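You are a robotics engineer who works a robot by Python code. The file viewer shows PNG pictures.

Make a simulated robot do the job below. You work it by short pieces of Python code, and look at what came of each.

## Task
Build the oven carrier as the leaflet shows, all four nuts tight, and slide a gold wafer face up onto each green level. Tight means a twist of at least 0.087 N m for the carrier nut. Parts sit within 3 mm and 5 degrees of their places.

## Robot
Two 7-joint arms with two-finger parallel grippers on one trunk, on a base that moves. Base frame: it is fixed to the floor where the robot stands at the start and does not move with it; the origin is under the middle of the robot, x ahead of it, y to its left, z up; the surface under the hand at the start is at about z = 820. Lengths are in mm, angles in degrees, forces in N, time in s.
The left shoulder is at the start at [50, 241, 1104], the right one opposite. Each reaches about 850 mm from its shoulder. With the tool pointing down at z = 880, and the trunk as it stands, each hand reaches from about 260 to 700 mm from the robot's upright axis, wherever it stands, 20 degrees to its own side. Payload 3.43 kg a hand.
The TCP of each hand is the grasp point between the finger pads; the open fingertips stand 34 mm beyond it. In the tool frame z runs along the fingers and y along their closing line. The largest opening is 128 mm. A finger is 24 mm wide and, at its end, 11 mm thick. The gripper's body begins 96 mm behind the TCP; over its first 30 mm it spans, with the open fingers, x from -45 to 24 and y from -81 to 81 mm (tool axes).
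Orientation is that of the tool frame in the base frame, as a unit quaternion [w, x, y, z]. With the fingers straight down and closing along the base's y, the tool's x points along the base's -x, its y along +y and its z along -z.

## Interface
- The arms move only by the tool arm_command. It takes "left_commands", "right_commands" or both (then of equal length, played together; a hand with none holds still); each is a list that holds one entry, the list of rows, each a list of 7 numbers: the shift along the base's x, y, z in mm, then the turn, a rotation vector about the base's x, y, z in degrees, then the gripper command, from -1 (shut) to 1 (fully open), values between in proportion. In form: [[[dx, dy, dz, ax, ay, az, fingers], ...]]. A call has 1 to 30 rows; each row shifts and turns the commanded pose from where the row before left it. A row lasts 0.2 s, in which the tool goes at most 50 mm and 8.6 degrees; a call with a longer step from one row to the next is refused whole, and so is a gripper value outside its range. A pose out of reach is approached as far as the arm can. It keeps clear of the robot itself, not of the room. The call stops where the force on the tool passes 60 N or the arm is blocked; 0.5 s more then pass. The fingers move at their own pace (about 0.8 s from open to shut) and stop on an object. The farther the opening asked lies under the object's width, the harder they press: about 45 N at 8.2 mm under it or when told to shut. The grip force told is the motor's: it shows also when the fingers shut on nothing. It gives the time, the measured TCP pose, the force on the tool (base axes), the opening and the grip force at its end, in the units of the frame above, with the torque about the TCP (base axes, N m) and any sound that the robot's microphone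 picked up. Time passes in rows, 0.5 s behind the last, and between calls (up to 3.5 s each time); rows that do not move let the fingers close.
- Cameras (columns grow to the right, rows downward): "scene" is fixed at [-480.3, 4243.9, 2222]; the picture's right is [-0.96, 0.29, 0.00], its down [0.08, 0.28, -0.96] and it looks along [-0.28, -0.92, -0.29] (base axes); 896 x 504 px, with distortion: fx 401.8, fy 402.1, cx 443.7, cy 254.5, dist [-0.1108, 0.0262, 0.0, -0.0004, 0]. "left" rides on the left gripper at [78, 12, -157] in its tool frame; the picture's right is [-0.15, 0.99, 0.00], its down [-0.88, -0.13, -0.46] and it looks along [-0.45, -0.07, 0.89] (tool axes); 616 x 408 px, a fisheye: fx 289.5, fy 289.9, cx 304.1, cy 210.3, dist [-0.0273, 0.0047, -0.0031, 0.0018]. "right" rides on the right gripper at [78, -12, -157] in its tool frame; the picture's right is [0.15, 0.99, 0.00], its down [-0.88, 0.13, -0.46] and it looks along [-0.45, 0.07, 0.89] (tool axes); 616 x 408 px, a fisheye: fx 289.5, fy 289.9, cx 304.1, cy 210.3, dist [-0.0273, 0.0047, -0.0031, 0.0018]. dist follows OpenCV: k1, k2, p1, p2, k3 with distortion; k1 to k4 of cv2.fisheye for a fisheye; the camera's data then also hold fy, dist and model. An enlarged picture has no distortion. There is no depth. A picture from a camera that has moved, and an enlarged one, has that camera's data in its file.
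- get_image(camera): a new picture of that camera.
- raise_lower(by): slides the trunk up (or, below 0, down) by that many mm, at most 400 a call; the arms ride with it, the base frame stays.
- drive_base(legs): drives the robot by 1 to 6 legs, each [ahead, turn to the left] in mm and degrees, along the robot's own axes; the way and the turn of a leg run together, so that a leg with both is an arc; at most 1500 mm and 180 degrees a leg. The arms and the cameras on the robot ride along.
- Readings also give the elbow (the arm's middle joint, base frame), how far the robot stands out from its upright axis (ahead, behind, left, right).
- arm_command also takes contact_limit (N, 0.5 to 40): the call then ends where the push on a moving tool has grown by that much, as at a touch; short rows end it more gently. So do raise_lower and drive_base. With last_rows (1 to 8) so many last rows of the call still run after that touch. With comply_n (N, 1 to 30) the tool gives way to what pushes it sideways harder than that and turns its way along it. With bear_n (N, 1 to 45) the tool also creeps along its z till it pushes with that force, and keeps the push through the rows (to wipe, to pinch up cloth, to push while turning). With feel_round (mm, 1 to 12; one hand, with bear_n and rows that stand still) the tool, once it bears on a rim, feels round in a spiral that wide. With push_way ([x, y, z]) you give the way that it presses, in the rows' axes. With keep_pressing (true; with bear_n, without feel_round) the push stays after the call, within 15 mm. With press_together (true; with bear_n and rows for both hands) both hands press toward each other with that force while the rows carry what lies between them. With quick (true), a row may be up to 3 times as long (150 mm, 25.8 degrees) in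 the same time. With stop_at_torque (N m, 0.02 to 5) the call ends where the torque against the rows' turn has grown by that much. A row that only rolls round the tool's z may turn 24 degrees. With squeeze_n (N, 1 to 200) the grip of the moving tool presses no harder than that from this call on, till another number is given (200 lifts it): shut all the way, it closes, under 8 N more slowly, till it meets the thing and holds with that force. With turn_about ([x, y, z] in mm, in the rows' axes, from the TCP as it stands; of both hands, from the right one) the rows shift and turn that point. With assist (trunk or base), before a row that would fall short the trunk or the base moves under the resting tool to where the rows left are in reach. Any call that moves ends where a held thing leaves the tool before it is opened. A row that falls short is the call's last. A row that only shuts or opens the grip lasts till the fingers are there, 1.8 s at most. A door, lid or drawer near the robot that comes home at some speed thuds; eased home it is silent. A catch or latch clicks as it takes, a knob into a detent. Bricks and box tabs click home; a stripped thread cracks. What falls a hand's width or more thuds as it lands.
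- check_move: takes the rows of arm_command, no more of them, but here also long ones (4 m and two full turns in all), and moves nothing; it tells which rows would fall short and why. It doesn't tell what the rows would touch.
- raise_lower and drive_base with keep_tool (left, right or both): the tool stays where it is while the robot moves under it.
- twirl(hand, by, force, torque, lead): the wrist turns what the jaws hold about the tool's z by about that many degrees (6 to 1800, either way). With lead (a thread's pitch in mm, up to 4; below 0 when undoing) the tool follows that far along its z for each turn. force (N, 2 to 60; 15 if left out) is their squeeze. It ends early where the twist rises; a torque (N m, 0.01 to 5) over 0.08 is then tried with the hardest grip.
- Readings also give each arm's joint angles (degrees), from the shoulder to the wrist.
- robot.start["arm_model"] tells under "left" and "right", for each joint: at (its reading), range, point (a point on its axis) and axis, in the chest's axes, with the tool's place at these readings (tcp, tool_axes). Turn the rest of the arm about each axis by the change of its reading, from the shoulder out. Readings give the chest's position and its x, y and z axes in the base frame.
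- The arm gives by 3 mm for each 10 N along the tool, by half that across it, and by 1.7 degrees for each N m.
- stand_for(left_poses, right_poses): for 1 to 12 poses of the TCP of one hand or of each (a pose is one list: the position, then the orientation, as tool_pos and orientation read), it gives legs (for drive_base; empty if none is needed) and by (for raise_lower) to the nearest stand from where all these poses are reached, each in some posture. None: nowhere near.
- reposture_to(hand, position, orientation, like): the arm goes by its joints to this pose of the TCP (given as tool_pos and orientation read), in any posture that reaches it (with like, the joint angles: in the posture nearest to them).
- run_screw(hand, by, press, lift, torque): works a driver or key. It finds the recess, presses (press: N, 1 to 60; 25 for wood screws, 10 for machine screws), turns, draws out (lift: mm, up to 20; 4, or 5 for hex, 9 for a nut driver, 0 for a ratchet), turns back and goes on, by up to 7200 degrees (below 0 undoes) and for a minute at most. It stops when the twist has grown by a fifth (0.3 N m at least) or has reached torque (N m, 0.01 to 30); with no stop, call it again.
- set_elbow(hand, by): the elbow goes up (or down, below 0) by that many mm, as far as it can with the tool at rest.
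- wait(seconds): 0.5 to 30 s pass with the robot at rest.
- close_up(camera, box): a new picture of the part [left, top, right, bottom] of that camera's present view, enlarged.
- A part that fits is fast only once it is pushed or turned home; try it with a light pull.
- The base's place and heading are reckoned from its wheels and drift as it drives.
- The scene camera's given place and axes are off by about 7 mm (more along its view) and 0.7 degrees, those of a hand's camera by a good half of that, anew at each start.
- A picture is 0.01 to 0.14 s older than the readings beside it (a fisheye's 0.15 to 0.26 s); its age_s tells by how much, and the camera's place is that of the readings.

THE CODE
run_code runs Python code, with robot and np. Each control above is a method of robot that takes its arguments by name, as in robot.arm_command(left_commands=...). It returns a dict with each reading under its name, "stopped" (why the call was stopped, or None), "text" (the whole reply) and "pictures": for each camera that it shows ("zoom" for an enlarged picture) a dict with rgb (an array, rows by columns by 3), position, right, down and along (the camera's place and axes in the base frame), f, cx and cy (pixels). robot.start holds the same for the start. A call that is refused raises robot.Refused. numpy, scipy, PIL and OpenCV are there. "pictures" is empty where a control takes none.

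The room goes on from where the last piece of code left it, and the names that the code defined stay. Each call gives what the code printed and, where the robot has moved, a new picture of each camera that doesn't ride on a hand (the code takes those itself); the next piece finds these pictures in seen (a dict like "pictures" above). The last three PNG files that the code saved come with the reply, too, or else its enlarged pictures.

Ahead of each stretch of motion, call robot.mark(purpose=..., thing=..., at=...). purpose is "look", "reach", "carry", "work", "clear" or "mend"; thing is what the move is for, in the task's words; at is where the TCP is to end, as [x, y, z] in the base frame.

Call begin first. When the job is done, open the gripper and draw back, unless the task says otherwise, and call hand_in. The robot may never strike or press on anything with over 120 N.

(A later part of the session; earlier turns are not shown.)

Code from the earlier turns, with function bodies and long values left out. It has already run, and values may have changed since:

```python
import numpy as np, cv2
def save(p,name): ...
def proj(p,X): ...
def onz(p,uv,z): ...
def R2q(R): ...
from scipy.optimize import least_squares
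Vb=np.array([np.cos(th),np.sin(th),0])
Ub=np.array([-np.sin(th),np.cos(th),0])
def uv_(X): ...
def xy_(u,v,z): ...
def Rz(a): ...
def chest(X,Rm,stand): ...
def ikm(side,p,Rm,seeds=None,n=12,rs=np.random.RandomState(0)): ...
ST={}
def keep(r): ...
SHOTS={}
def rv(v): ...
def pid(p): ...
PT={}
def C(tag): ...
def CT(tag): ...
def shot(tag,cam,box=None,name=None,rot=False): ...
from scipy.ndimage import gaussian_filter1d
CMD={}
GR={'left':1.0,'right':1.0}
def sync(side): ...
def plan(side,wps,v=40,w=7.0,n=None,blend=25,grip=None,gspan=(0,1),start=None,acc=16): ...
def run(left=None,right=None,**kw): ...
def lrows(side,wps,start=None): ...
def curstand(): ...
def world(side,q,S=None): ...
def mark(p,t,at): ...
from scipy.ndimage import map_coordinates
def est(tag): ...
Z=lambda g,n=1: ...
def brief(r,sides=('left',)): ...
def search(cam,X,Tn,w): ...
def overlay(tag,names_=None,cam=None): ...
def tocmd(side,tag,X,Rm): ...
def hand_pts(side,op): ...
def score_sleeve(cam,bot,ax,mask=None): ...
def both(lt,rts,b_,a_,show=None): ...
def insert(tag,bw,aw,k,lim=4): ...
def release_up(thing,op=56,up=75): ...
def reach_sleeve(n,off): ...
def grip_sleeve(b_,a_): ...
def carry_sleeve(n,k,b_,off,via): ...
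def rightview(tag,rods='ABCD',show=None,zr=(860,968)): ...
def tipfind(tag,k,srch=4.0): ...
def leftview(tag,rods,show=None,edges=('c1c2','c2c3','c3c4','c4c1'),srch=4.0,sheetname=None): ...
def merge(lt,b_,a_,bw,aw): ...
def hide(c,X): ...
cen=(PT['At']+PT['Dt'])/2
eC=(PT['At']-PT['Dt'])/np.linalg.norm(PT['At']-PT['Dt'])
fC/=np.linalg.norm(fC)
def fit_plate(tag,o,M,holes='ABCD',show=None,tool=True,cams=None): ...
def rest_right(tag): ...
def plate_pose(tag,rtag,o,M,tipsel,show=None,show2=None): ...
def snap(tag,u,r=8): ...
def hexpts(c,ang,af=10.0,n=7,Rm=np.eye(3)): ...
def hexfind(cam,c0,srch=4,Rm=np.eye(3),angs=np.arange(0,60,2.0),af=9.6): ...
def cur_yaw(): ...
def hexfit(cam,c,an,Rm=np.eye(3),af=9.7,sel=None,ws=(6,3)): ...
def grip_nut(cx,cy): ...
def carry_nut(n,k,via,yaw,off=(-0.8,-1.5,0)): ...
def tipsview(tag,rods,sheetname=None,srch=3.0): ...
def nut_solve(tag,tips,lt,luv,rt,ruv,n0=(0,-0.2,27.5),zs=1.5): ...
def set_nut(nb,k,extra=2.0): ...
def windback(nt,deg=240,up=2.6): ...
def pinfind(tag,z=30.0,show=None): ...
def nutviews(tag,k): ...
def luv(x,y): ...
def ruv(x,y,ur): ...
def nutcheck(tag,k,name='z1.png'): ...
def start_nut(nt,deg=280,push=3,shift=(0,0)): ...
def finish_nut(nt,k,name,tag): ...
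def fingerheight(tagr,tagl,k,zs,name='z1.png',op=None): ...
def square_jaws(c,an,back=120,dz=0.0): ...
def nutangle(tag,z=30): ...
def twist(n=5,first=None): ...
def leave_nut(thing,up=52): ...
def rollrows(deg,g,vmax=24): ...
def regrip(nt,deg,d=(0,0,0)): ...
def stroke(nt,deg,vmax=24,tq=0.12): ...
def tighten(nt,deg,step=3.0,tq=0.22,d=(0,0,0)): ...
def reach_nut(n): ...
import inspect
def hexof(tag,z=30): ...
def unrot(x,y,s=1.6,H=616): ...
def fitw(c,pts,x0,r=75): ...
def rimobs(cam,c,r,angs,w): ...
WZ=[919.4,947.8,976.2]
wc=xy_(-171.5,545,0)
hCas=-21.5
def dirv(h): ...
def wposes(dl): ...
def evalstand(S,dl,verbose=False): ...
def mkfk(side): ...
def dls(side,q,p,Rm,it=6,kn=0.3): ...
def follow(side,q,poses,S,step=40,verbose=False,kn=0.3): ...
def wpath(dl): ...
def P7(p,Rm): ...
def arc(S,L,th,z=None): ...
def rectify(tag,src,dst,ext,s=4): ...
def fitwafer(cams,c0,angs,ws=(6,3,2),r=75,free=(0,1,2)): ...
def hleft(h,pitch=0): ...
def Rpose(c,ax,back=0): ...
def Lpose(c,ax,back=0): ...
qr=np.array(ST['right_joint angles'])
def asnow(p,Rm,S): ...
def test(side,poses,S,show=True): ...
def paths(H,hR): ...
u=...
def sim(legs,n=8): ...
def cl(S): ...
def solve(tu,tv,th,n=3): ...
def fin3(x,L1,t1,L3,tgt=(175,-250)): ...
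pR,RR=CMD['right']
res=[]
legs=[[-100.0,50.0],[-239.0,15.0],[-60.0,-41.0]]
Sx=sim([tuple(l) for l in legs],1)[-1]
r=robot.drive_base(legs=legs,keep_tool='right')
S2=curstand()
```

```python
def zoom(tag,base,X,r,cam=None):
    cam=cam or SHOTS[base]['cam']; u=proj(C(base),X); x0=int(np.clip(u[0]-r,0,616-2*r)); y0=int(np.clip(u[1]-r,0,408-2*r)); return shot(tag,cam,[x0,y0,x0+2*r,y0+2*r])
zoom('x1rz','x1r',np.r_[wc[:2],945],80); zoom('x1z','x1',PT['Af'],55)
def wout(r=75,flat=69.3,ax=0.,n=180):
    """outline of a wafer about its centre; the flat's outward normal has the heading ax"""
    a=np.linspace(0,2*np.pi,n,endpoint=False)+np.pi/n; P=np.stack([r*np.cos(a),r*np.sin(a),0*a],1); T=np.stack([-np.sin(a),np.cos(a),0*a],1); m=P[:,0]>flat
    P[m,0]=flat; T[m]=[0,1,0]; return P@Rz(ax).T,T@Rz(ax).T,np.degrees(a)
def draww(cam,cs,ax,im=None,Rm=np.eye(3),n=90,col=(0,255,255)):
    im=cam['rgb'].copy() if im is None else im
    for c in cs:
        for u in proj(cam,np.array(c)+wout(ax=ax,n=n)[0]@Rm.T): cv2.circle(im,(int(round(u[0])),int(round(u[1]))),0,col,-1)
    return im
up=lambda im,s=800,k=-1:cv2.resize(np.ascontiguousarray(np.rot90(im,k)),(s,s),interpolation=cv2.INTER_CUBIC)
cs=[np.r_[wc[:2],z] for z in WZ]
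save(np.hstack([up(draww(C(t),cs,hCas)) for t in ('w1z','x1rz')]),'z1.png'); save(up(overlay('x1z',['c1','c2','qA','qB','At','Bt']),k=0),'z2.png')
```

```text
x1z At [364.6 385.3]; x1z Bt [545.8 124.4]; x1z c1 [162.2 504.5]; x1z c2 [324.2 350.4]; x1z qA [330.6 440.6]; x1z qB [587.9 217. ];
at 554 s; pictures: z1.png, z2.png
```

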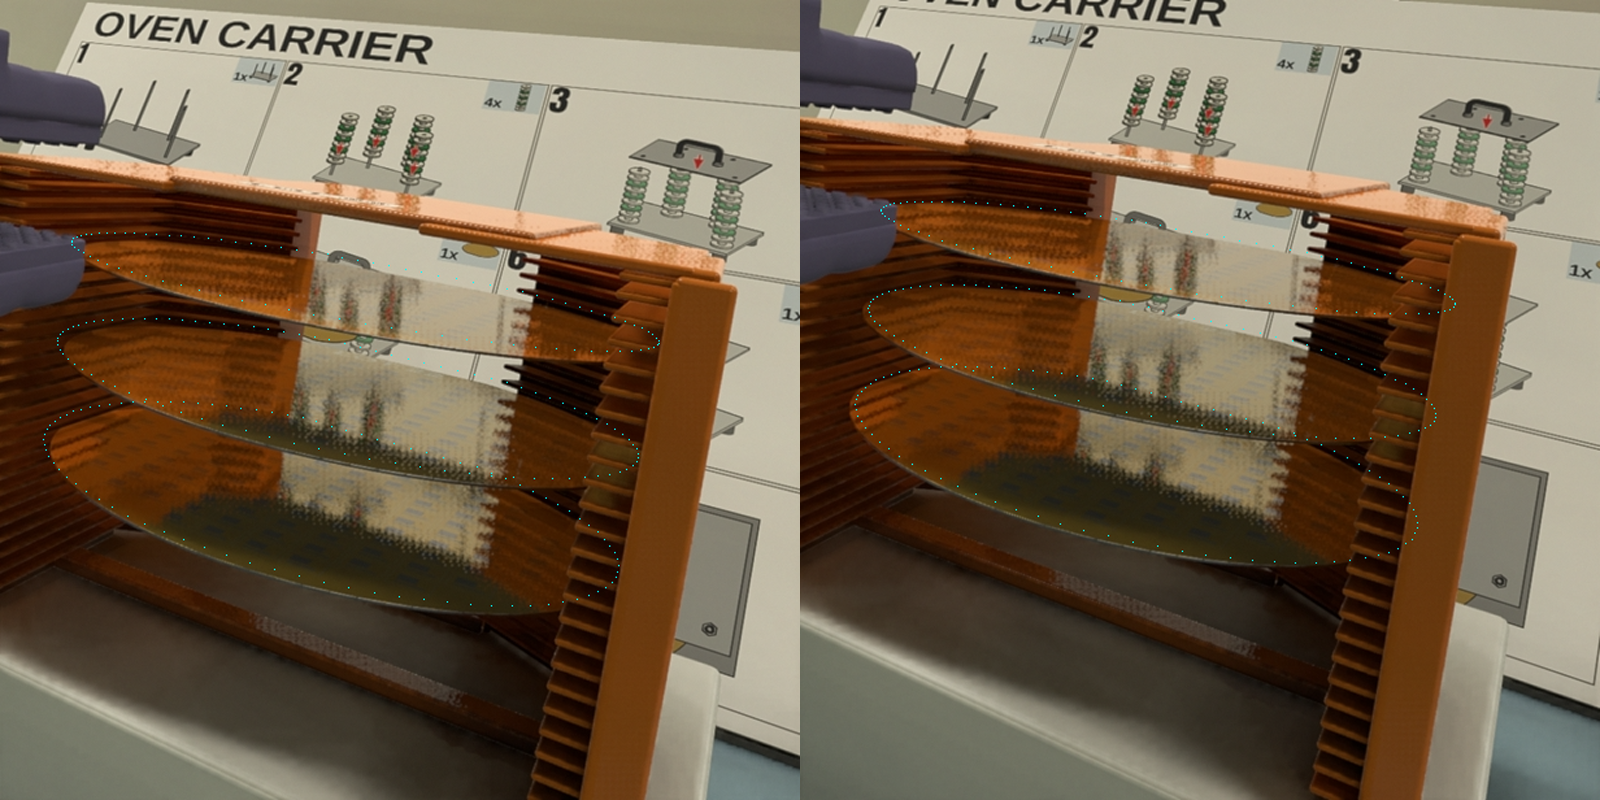

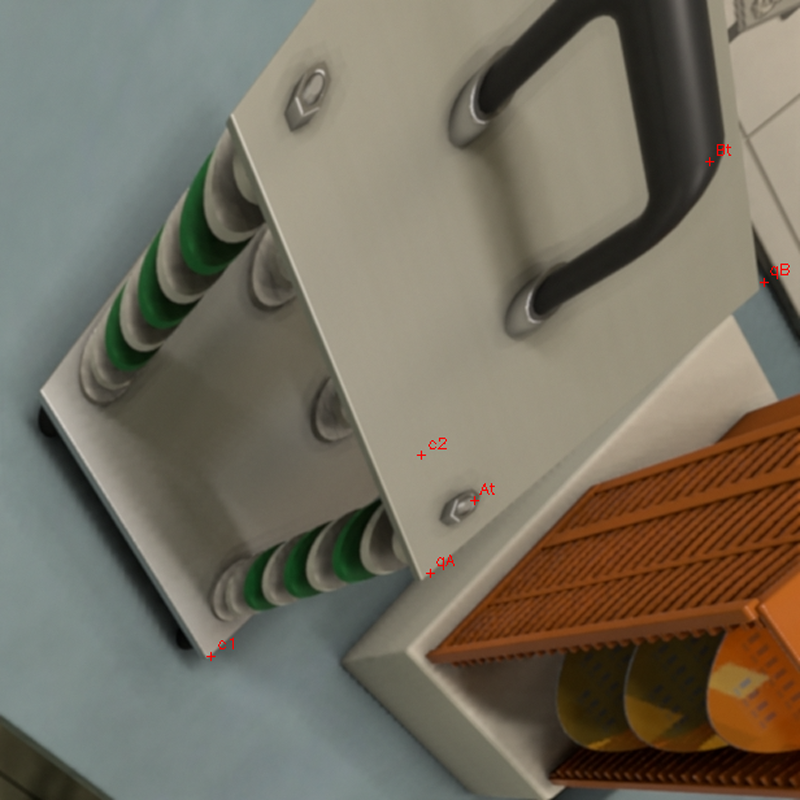

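```python
mark('reach','gold wafer',CMD['right'][0]-[0,0,80])
r=robot.raise_lower(by=-80); keep(r); sync('left'); sync('right'); brief(r,('left','right')); print(curstand(),ST['chest axes'],ST['stands out'])
shot('x2r','right'); zoom('x2rz','x2r',np.r_[wc[:2],935],80)
save(up(draww(C('x2rz'),cs,hCas),1232),'z1.png')
```

```text
left t 555.1 pos [ 211.2  154.6 1038.7] err [-0.9  0.1 -0.6] [-0.04  0.08  0.09] F [0.0, -0.4, -0.1] M [0.04, -0.02, -0.02] open 22.0 gf 0.0 q [107.0, 20.7, -82.1, 99.9, 108.4, -100.7, -58.9]
right t 555.1 pos [ 285.8 -282.3  920.6] err [-0.6  0.2  0.9] [0.05 0.07 0.04] F [0.0, -0.2, 0.2] M [0.0, 0.02, -0.01] open 15.7 gf 0.0 q [10.1, 50.3, -21.1, 102.1, -33.0, -13.7, -6.6]
(-170.4, 256.5, -21.2, 1123.8) [[0.9327, -0.3605, 0.0001], [0.3605, 0.9327, -0.0001], [0.0, 0.0001, 1.0]] [655.0, 280.0, 389.0, 548.0]
at 555 s; pictures: scene, z1.png
```

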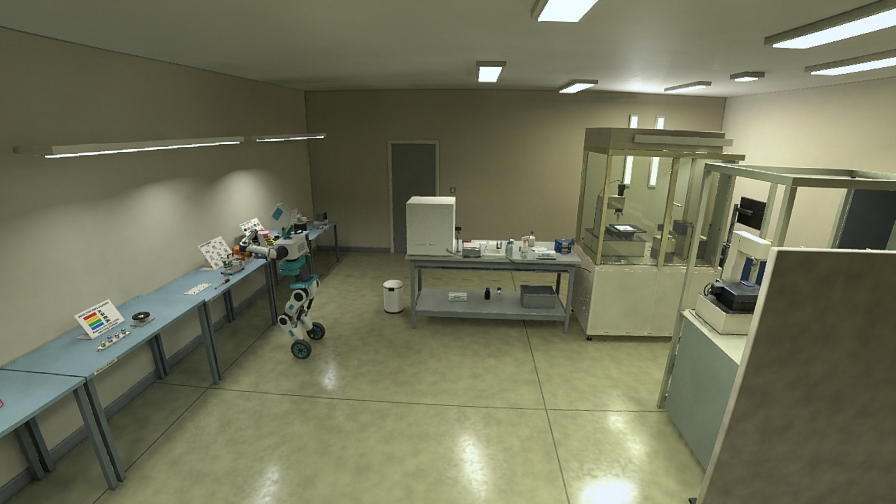

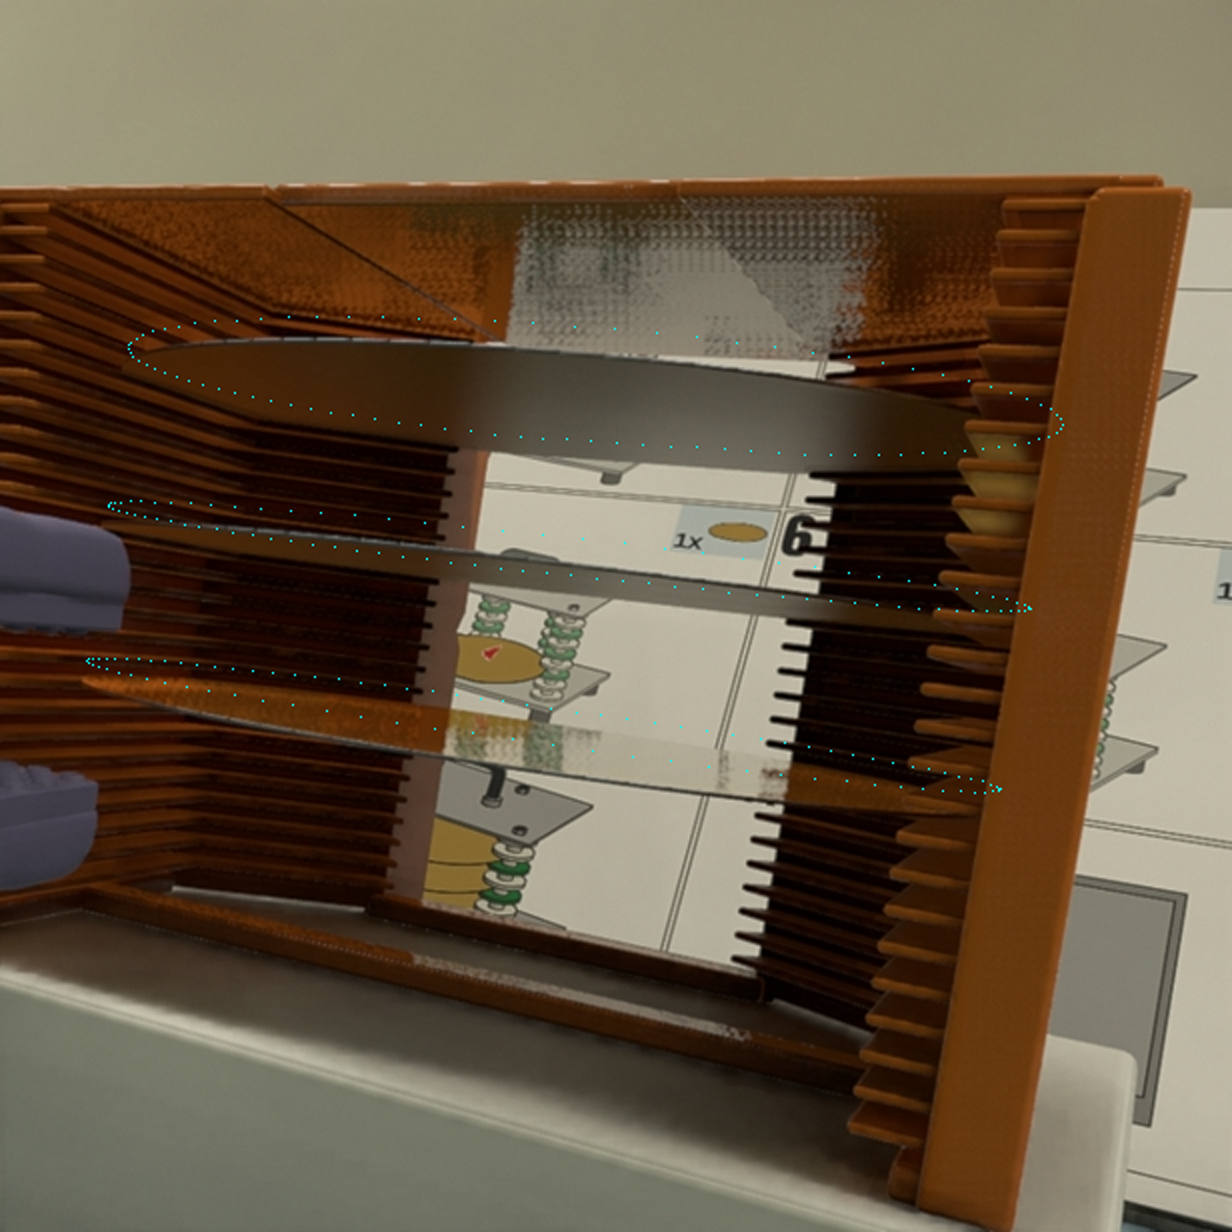

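```python
def virt(cam,h,f=1500,size=(1400,900),at=None,Rm=None):
    """level pinhole view from the camera's place, looking along heading h"""
    z=dirv(h); x=np.array([z[1],-z[0],0]); y=np.array([0,0,-1.]); M=np.stack([x,y,z],1) if Rm is None else Rm
    cx,cy=size[0]/2,size[1]/2
    if at is not None: d=(np.array(at)-cam['position'])@M; cx-=f*d[0]/d[2]; cy-=f*d[1]/d[2]
    U,V=np.meshgrid(np.arange(size[0]),np.arange(size[1])); D_=np.stack([(U-cx)/f,(V-cy)/f,1+0*U],-1)@M.T
    uv=proj(cam,cam['position']+300*D_).astype(np.float32); im=cv2.remap(cam['rgb'],uv[...,0],uv[...,1],cv2.INTER_CUBIC)
    def P(X): d=(np.array(X)-cam['position'])@M; return np.stack([cx+f*d[...,0]/d[...,2],cy+f*d[...,1]/d[...,2]],-1)
    return im,P
def dots(im,uv,col=(0,255,255),r=0):
    for u in np.reshape(uv,(-1,2)):
        if np.all(np.abs(u)<1e4): cv2.circle(im,(int(round(u[0])),int(round(u[1]))),r,col,-1)
    return im
zoom('x2ra','x2r',np.r_[(wc-60*Vb+20*Ub)[:2],917],25); zoom('x2rb','x2r',np.r_[(wc-50*Vb-30*Ub)[:2],930],45)
save(np.hstack([up(SHOTS['x2ra']['rgb']),up(SHOTS['x2rb']['rgb'])]),'z1.png'); print(SHOTS['x2ra']['f'],SHOTS['x2rb']['f'],SHOTS['x2rz']['f'])
```

```text
2298.0 1631.3 903.6
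at 555 s; pictures: z1.png
```

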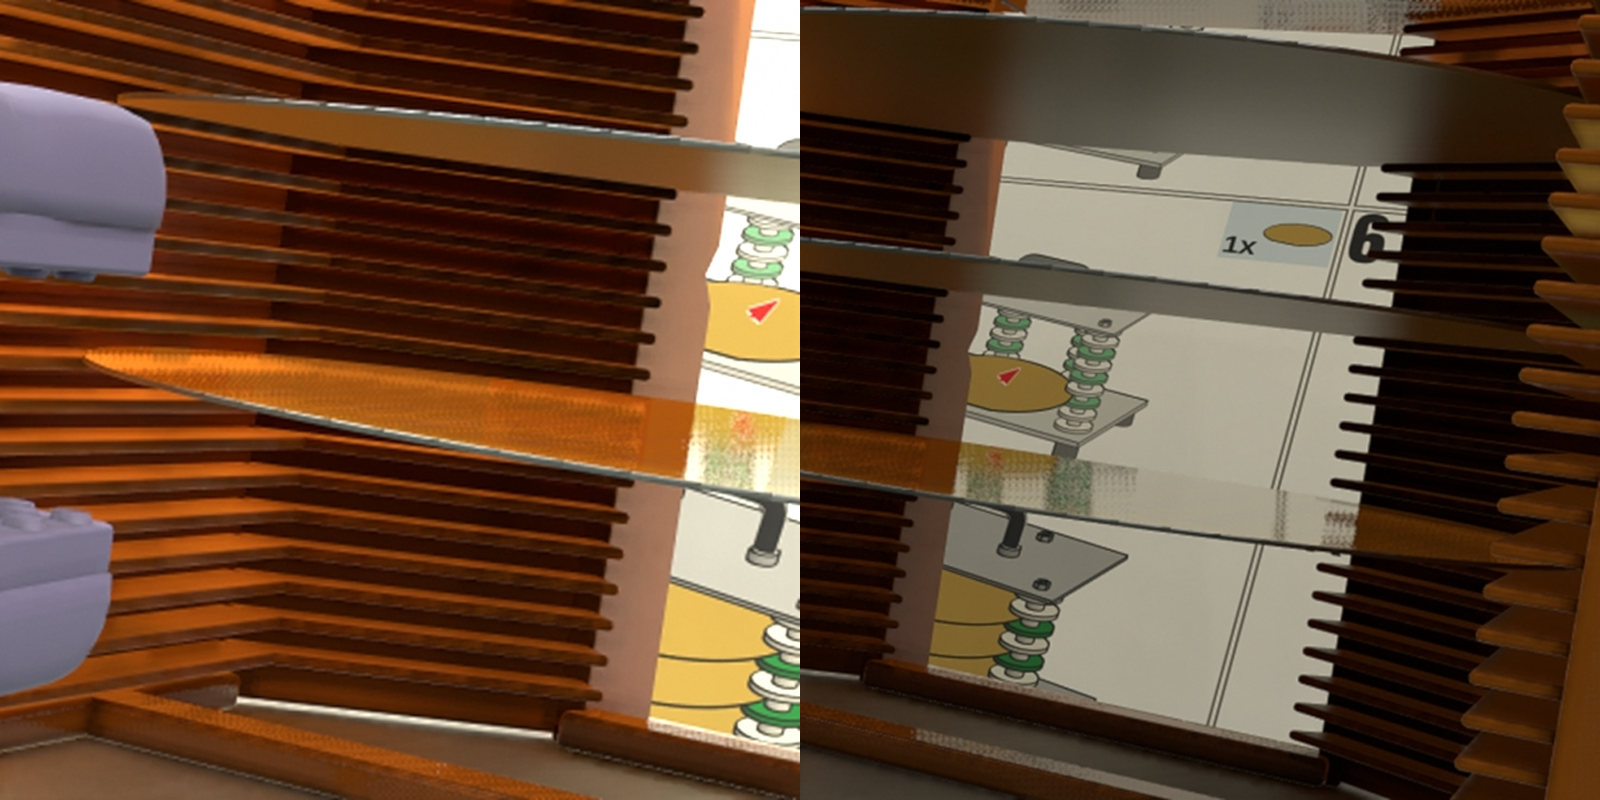

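```python
WT=0.7
def wobs(cam,c,Rm,w,mask=None,n=150,gmin=2.5):
    """rim observations of a wafer (centre c, axes Rm: x toward the flat, z up)"""
    P,T,a=wout(n=n); Nn=np.stack([T[:,1],-T[:,0],0*a],1); cl_=Rm.T@(cam['position']-c)
    near=((cl_-P)*Nn).sum(1)>0; Pl=P.copy(); Pl[~near,2]=np.sign(cl_[2])*WT/2
    X=c+Pl@Rm.T; uv=proj(cam,X); tt=proj(cam,X+0.05*T@Rm.T)-uv; sp=np.linalg.norm(tt,axis=1); tt/=sp[:,None]+1e-12; nn=np.stack([-tt[:,1],tt[:,0]],1)
    hw=np.abs(((proj(cam,X+Rm[:,2]*WT/2)-uv)*nn).sum(1))*near
    im=cam['rgb'].astype(float); ds=np.arange(-w-7,w+7.01,0.25); g=0
    for o in (-1.5,0,1.5):
        Q=(uv+o*tt)[:,None,:]+nn[:,None,:]*ds[None,:,None]; g=g+np.stack([map_coordinates(im[...,k],[Q[...,1],Q[...,0]],order=1,mode='nearest') for k in range(3)],-1)/3
    g=np.linalg.norm(gaussian_filter1d(g,2.5,axis=1,order=1),axis=2)*4; dd=np.arange(-w,w+.01,0.25); sc=np.zeros((len(P),len(dd)))
    for i in range(len(P)):
        a1,a2=np.interp(dd-hw[i],ds,g[i]),np.interp(dd+hw[i],ds,g[i]); sc[i]=0.25*(a1+a2)+0.5*np.sqrt(a1*a2)
    k=(sc*np.exp(-0.5*(dd/w)**2)).argmax(1); gm=sc[np.arange(len(P)),k]; H,W=im.shape[:2]
    ok=(gm>gmin)&(k>0)&(k<len(dd)-1)&(uv[:,0]>4)&(uv[:,0]<W-5)&(uv[:,1]>4)&(uv[:,1]<H-5)&((X-cam['position'])@cam['along']>20)
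    if mask is not None: ok&=mask(cam,X,Pl)
    return Pl[ok],(uv+nn*dd[k][:,None])[ok],nn[ok]
def notfinger(Tt,Rt,op,m=1.5):
    """mask: points not hidden by the fingers of a tool at Tt,Rt"""
    def f(cam,X,Pl=None):
        o=(cam['position']-Tt)@Rt; Y=(X-Tt)@Rt; s=np.linspace(0,1,120)[None,:,None]; Q=o+(Y[:,None,:]-o)*s; ay=np.abs(Q[...,1]); th=np.where(Q[...,2]>-8,12.5,21)
        return ~((np.abs(Q[...,0])<12+m)&(Q[...,2]<34+m)&(Q[...,2]>-100)&(ay>op/2-m)&(ay<op/2+th+m)).any(1)
    return f
def fitstack(cams,c,Rm,dzs=(0,),ws=(8,5,3,2),mask=None,sig=(4,4,4,1,1,1),show=None,hv=None):
    c=np.array(c,float); c0,R0=c.copy(),Rm.copy(); x=np.zeros(6)
    for w in ws:
        O=[(cam,dz,*wobs(cam,c+Rm[:,2]*dz,Rm,w*max(1,cam['f']/1300),mask)) for cam in cams for dz in dzs]
        def f(x):
            Rx=R0@rv(x[3:]); return np.concatenate([((proj(cam,c0+R0@x[:3]+(Pl+[0,0,dz])@Rx.T)-q)*nn).sum(1)/1.5 for cam,dz,Pl,q,nn in O if len(Pl)]+[x/np.array(sig)])
        s=least_squares(f,x,loss='cauchy',f_scale=max(0.4,w/5)); x=s.x; c=c0+R0@x[:3]; Rm=R0@rv(x[3:])
    sd=np.sqrt(np.diag(np.linalg.inv(s.jac.T@s.jac)))
    print('fit dx',x.round(2),'sd',sd.round(2),'med px',(1.5*np.median(np.abs(s.fun[:-6]))).round(2),len(s.fun))
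    if show:
        ims=[]
        for cam in cams:
            im=cam['rgb'].copy()
            for cm,dz,Pl,q,nn in O:
                if cm is cam and len(Pl): dots(im,proj(cam,c+(Pl+[0,0,dz])@Rm.T))
            ims.append(up(im,800 if len(cams)>1 else 1100,hv if hv is not None else -1))
        save(np.hstack(ims),show)
    return c,Rm
def casmask(tag,cc):
    Tt,Rt=est(tag); nf=notfinger(Tt,Rt,SHOTS[tag]['open']); ax=dirv(hCas); lf=dirv(hCas+90)
    def f(cam,X,Pl):
        o=cam['position']-cc; Y=X-cc; s=(-61-o@ax)/((Y-o)@ax); e=(o@lf)+s*((Y-o)@lf)
        return nf(cam,X)&((Y@ax<-61)|(np.abs(e)<68))&~((np.abs(Y@lf)>68))
    return f
SP=28.57; dzs=(0,SP,2*SP); c0=np.r_[wc[:2],916.3]
cA,RA=fitstack([C('x2rz'),C('x2rb')],c0,Rz(hCas),dzs,mask=casmask('x2r',c0),show='z1.png'); print(uv_(cA),RA[:,2],np.degrees(np.arctan2(RA[1,0],RA[0,0])))
c0=np.r_[wc[:2],918.8]
cB,RB=fitstack([C('x1rz')],c0,Rz(hCas),dzs,mask=casmask('x1r',c0),show='z2.png'); print(uv_(cB),RB[:,2],np.degrees(np.arctan2(RB[1,0],RB[0,0])))
print(est('x1r')[0],est('x2r')[0])
```

```text
fit dx [ 0.08  0.81 -0.67  0.16 -0.01  0.15] sd [0.34 0.31 0.03 0.05 0.03 1.19] med px 0.42 486
[-170.694  545.091  915.634] [-0.001 -0.003  1.   ] -21.347783925918975
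fit dx [ 1.5   2.6  -1.45  0.17 -0.04 -0.1 ] sd [0.48 0.3  0.12 0.08 0.06 1.06] med px 0.21 276
[-168.922  546.536  917.348] [-0.002 -0.003  1.   ] -21.60330116094739
[ 286.961 -281.947 1000.057] [ 286.379 -282.481  919.665]
at 555 s; pictures: z1.png, z2.png
```

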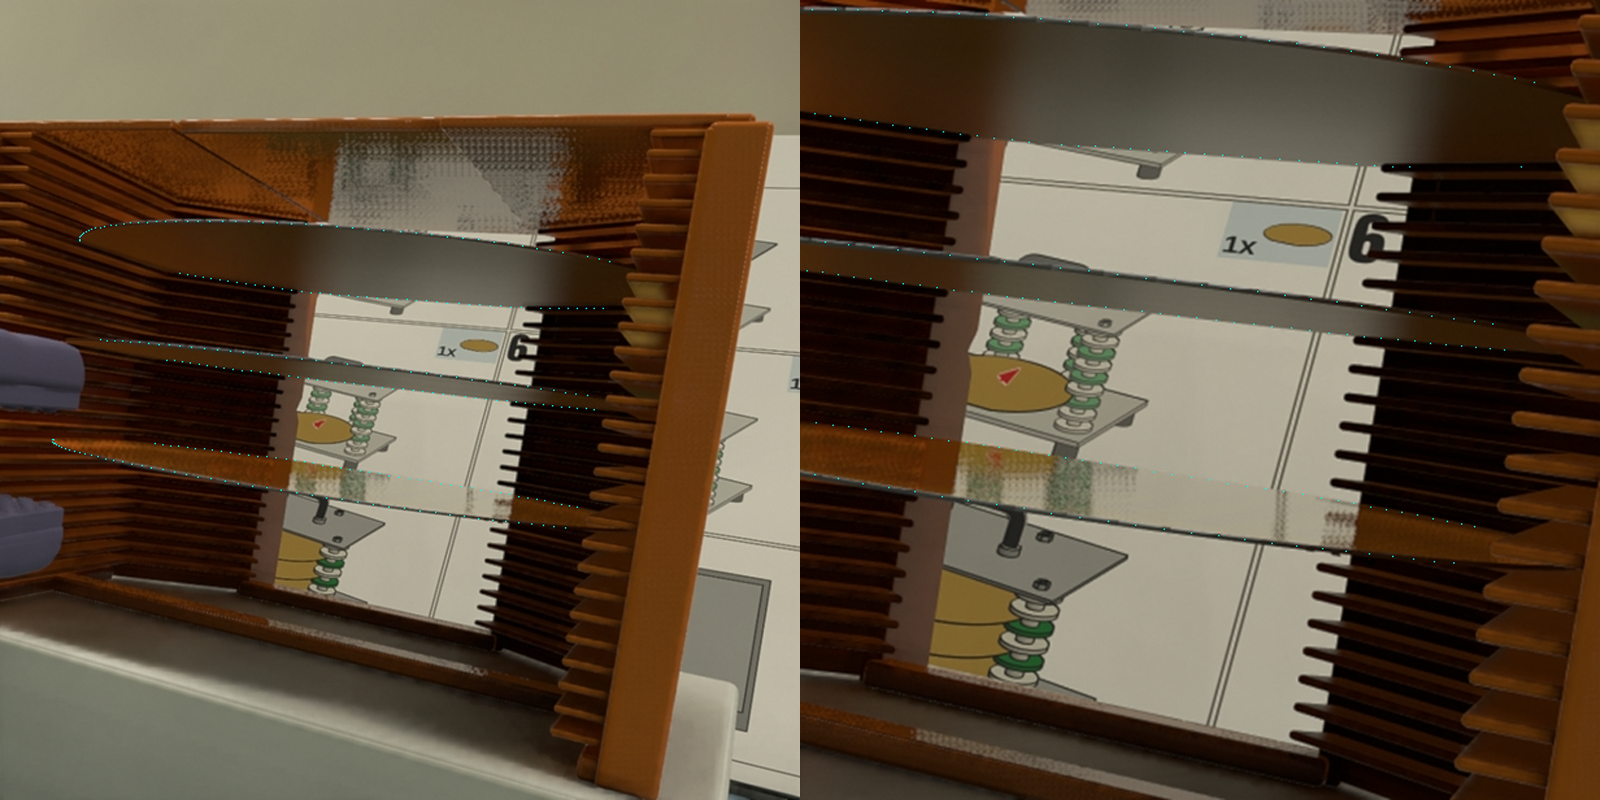

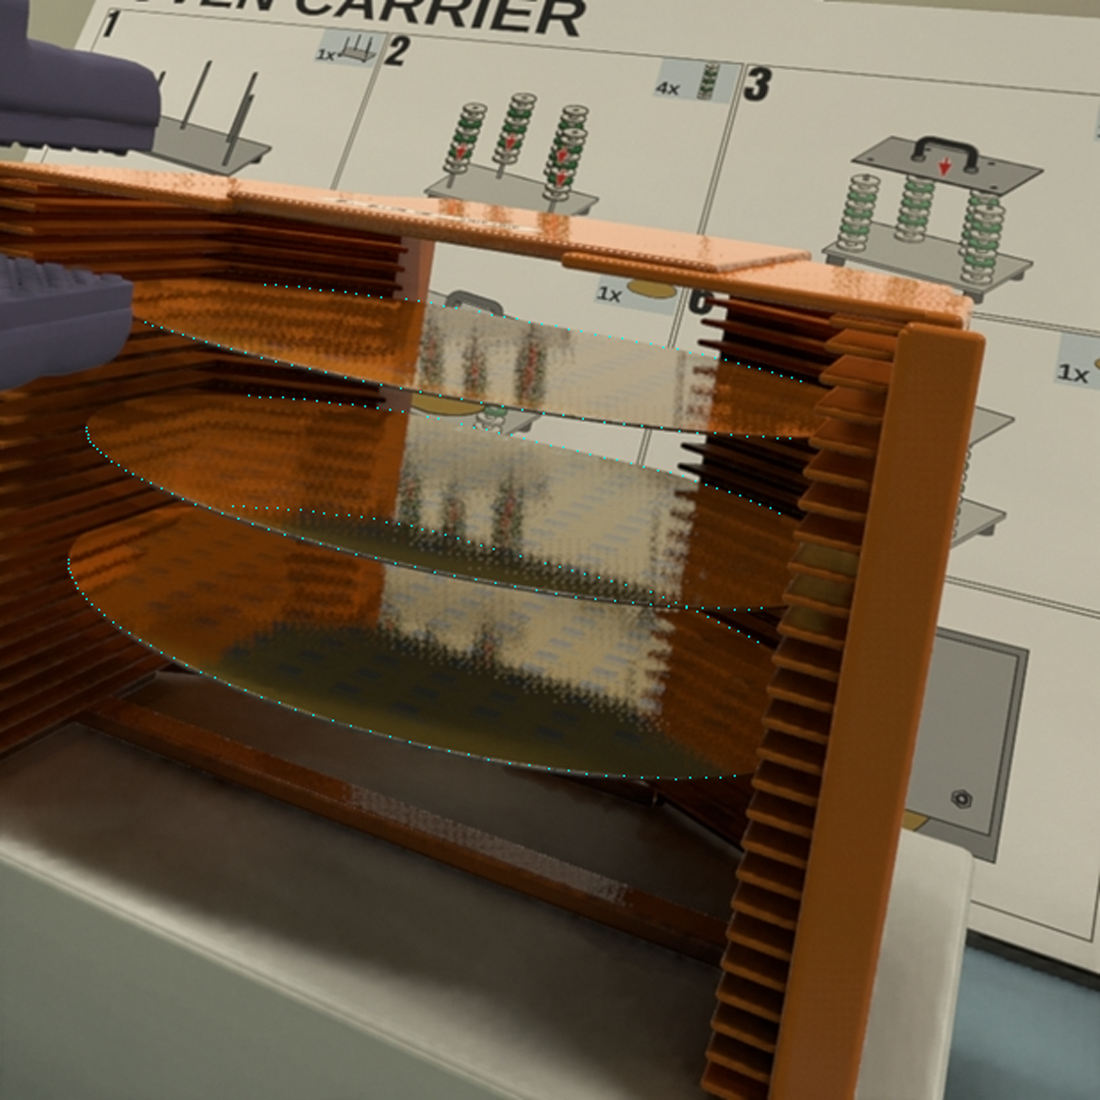

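```python
def orthoc(cam,c,z,ext=(-115,115,-85,120),s=3.4,h=-20.8,g=0.8):
    e=np.arange(ext[0],ext[1],1/s); f=np.arange(ext[3],ext[2],-1/s); EE,FF=np.meshgrid(e,f); X=np.r_[c[:2],z]+EE[...,None]*dirv(h-90)+FF[...,None]*dirv(h); uv=proj(cam,X).astype(np.float32)
    im=cv2.remap(cam['rgb'],uv[...,0],uv[...,1],cv2.INTER_CUBIC); return (255*(im/255.)**g).astype(np.uint8)
def linedir(cam,A_,B_,w=6,n=40):
    for ww in (w,w/2):
        s_=np.linspace(0,1,n)[:,None]; X=A_+(B_-A_)*s_; q,nn,ok,gm=search(cam,X,np.tile((B_-A_)/np.linalg.norm(B_-A_),(n,1)),ww)
        P=np.array([onz(cam,p,A_[2]) for p in q[ok]]); t=(B_-A_)/np.linalg.norm(B_-A_); nr=np.array([-t[1],t[0],0]); a,b=(P-A_)@t,(P-A_)@nr
        s=least_squares(lambda x:x[0]+x[1]*a-b,[0,0],loss='cauchy',f_scale=0.15); L=np.linalg.norm(B_-A_); A_,B_=A_+nr*s.x[0],B_+nr*(s.x[0]+s.x[1]*L)
    t=B_-A_; return A_,B_,np.degrees(np.arctan2(t[1],t[0])),np.median(np.abs(s.fun)),ok.sum()
save(np.vstack([np.hstack([orthoc(C('cas_r2'),wc,1002),orthoc(C('leaf6'),wc,1002)]),np.hstack([orthoc(C('cas_r2'),wc,863.5),orthoc(C('x1rz'),cB,862)])]),'z1.png')
ct=CT('x2ra'); im=ct['rgb'].copy(); h=SHOTS['x2ra']['open']/2+0.8
for sy in (-1,0,1):
    dots(im,proj(ct,np.array([[x,sy*h,34] for x in np.linspace(-11.6,11.6,12)]+[[11.6,sy*h,z] for z in np.linspace(0,34,18)])),r=1)
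save(up(im),'z2.png')
```

```text
at 555 s; pictures: z1.png, z2.png
```

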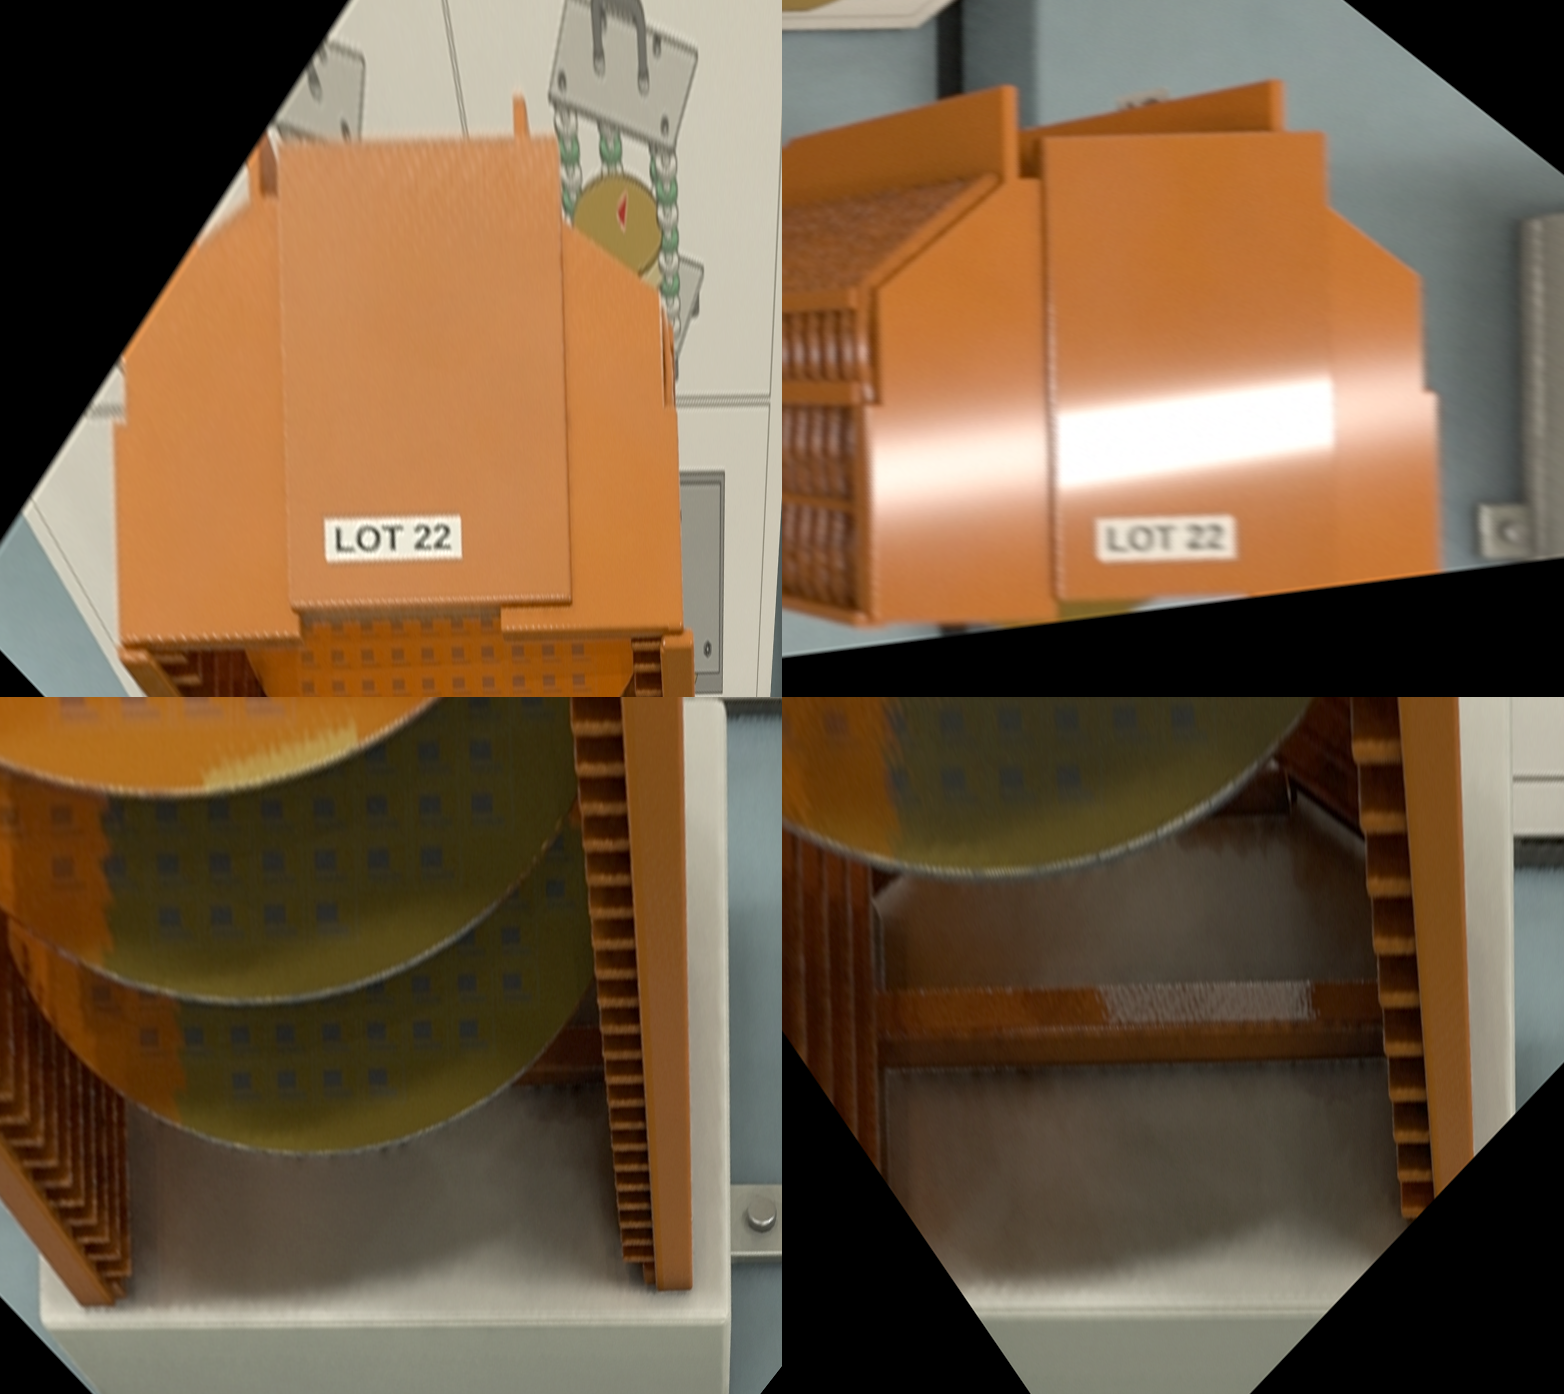

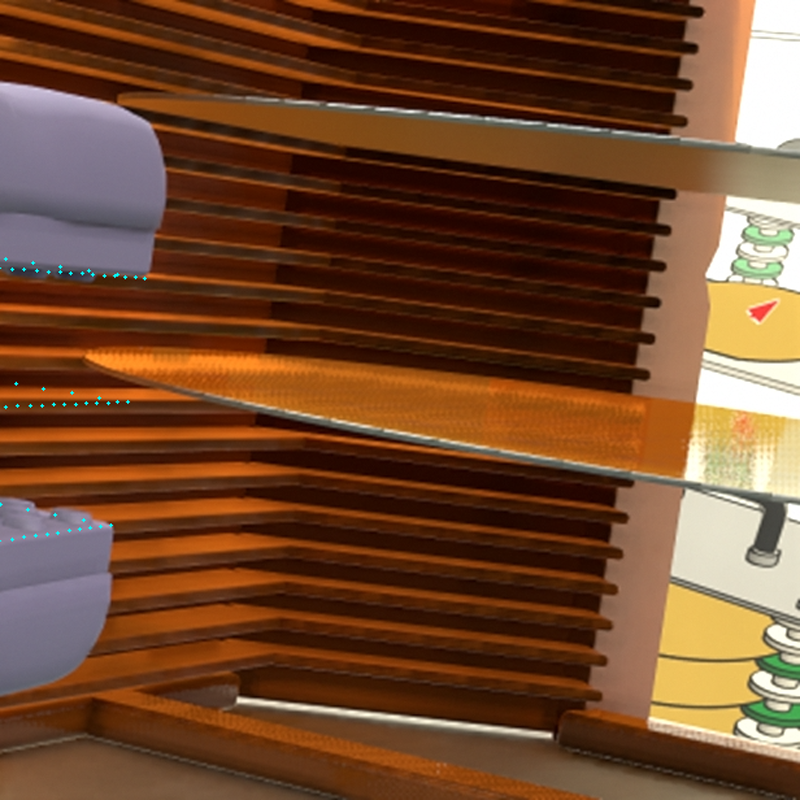

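```python
hCas=-19.5; H=xy_(70,215,940); axH=-20.8+85
LW=Lpose(H,axH-180,45); print(uv_(LW[0]))
ql=np.array(ST['left_joint angles']); qr=np.array(ST['right_joint angles']); S=curstand()
a,b=chest(*LW,S); sols=ikm('left',a,b,seeds=[[26,45,-37,95,-41,57,2],[45,50,-65,95,-15,48,-15],[70,55,-100,95,10,45,-35],[91,51,-130,95,-147,-53,129],[23,41,-30,95,133,-60,-165]])
for o in sols:
    print(o[0].round(0),round(o[1],1),round(o[2]),'elbow',uv_(world('left',o[0],S)[2][3]).round(0))
qL=sols[0][0]
for t in np.linspace(0,1,9):
    P,Q,pts_=world('left',ql+(qL-ql)*t,S); Wp=P+hand_pts('left',22)@Q.T; U=np.stack([Wp@Ub,Wp@Vb,Wp[:,2]],1); print(round(t,2),uv_(P).round(0),U.min(0).round(0),U.max(0).round(0))
R_,L_=paths(H,85); test('right',R_,S); test('left',L_,S)
print(follow('left',ql,L_[:5],S,kn=0.3,verbose=True))
```

```text
[202.839 205.711 940.   ]
[ 37.  44. -51.  98. -37.  45.   2.] 0.0 46 elbow [624. -48. 944.]
[  92.   45. -128.   98. -140.  -46.  125.] 0.0 19 elbow [ 625.   35. 1118.]
[  18.   16.  -11.   98.  103.  -73. -157.] 0.0 15 elbow [502. -89. 845.]
0.0 [ 221.  143. 1038.] [ 129.   57. 1004.] [ 299.  248. 1318.]
0.12 [ 170.  224. 1026.] [119.  96. 984.] [ 318.  284. 1304.]
0.25 [ 143.  302. 1040.] [109. 113. 998.] [ 340.  340. 1277.]
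0.38 [ 143.  359. 1068.] [ 112.  129. 1031.] [ 356.  400. 1237.]
0.5 [ 158.  384. 1095.] [ 121.  142. 1022.] [ 392.  424. 1204.]
0.62 [ 174.  375. 1105.] [ 135.  151. 1001.] [ 423.  410. 1183.]
0.75 [ 183.  336. 1085.] [142. 154. 965.] [ 450.  365. 1148.]
0.88 [ 188.  277. 1029.] [148. 150. 917.] [ 472.  334. 1092.]
1.0 [203. 206. 940.] [168. 141. 859.] [ 485.  300. 1021.]
right every row is in reach
left every row is in reach
[203. 206. 940.] [  26.   35.  -33.   98.  125.  -54. -166.] 0.0 elbow [587. -68. 897.] wrist(chest) [ 438.  262. -184.]
[158. 209. 940.] [  25.   25.  -31.   97.  113.  -55. -160.] 0.0 elbow [541. -61. 873.] wrist(chest) [ 441.  217. -184.]
[151. 283. 880.] [ -18.  -22.  -13.  101.  -33.    1. -102.] 124.4 elbow [ 300. -269.  846.] wrist(chest) [ 276.   70. -310.]
[130. 391. 880.] [   8.  -22.    5.   83.  -40.   -1. -101.] 212.1 elbow [ 305. -139.  842.] wrist(chest) [ 411.  128. -299.]
[132. 331. 880.] [ -6. -22.  -5.  93. -44.  -0. -96.] 170.0 elbow [ 302. -208.  837.] wrist(chest) [ 341.   96. -310.]
(np.float64(-212.0769417620935), np.float64(0.34415584998815746), np.float64(83.4266094401517), np.float64(320.9996123678499))
at 555 s; pictures: scene
```

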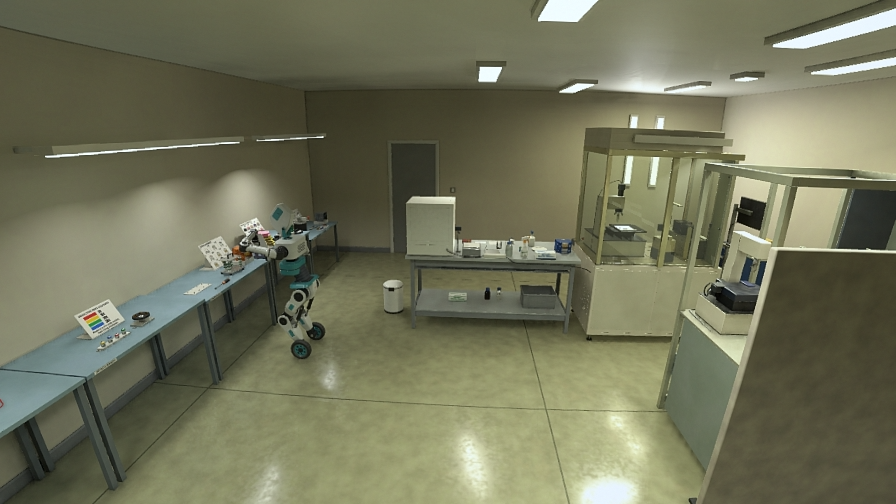

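```python
mark('reach','gold wafer',LW[0])
r=robot.reposture_to(hand='left',position=[float(x) for x in LW[0]],orientation=[float(x) for x in R2q(LW[1])],like=[float(x) for x in qL]); keep(r); CMD['left']=(LW[0].copy(),LW[1].copy()); brief(r,('left',))
print(uv_(np.array(ST['left_elbow'])),ST['chest position'],ST['right_tool_pos'])
LR=75-18+34
def casgrasp(c,Rw,lift=1.0,back=0):
    n=Rw[:,2]; z=dirv(hCas); z=z-n*(z@n); z/=np.linalg.norm(z); Rm=np.stack([np.cross(-n,z),-n,z],1); return c+n*lift-z*(LR+back),Rm
G=tocmd('right','x2r',*casgrasp(cA,RA)); G0=tocmd('right','x2r',*casgrasp(cA,RA,back=40)); print(uv_(G[0]),uv_(CMD['right'][0]))
mark('reach','gold wafer',G[0])
r=run(right=plan('right',[G0,G],v=14,w=3,acc=5,blend=14)+Z(GR['right'],2))
def look_cas(tag,c,Rw,dzs,show='z1.png'):
    shot(tag,'right'); zoom(tag+'z',tag,c+[0,0,np.mean(dzs)]-25*Vb,85); zoom(tag+'b',tag,c-40*Vb,50)
    return fitstack([C(tag+'z'),C(tag+'b')],c,Rw,dzs,ws=(10,6,3,2),mask=casmask(tag,c),show=show)
c1_,R1_=look_cas('y1',cA,RA,dzs); Te,Re=est('y1'); print('wafer in tool',(c1_-Te)@Re,'normal in tool (deg)',np.degrees(R1_[:,2]@Re)[[0,2]])
```

```text
left t 559.0 pos [262.6 116.6 940.3] err [-1.7  0.   0.3] [ 0.04 -0.25 -0.03] F [-0.9, -0.2, 1.1] M [0.02, 0.01, 0.0] open 22.0 gf 0.2 q [37.7, 44.7, -52.3, 98.4, -35.6, 44.5, 1.4]
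[624.899 -49.641 946.9  ] [-170.8, 254.5, 1122.8] [285.8, -282.7, 919.5]
[-172.761  454.115  916.613] [-162.375  368.026  919.665]
right t 561.3 pos [ 363.  -322.3  917.3] err [-0.2  0.5  0.7] [0.03 0.09 0.23] F [0.3, 0.47, 0.21] M [0.01, 0.0, 0.0] open 15.7 gf 0.1 q [27.8, 39.6, -29.1, 83.6, -32.7, -16.0, -11.6]
fit dx [-0.02  0.87  1.76 -0.07 -0.13 -0.01] sd [0.25 0.26 0.03 0.06 0.03 0.98] med px 0.42 317
wafer in tool [ 0.286 -0.899 90.6  ] normal in tool (deg) [-0.029 -0.154]
at 561 s; pictures: scene, z1.png
```

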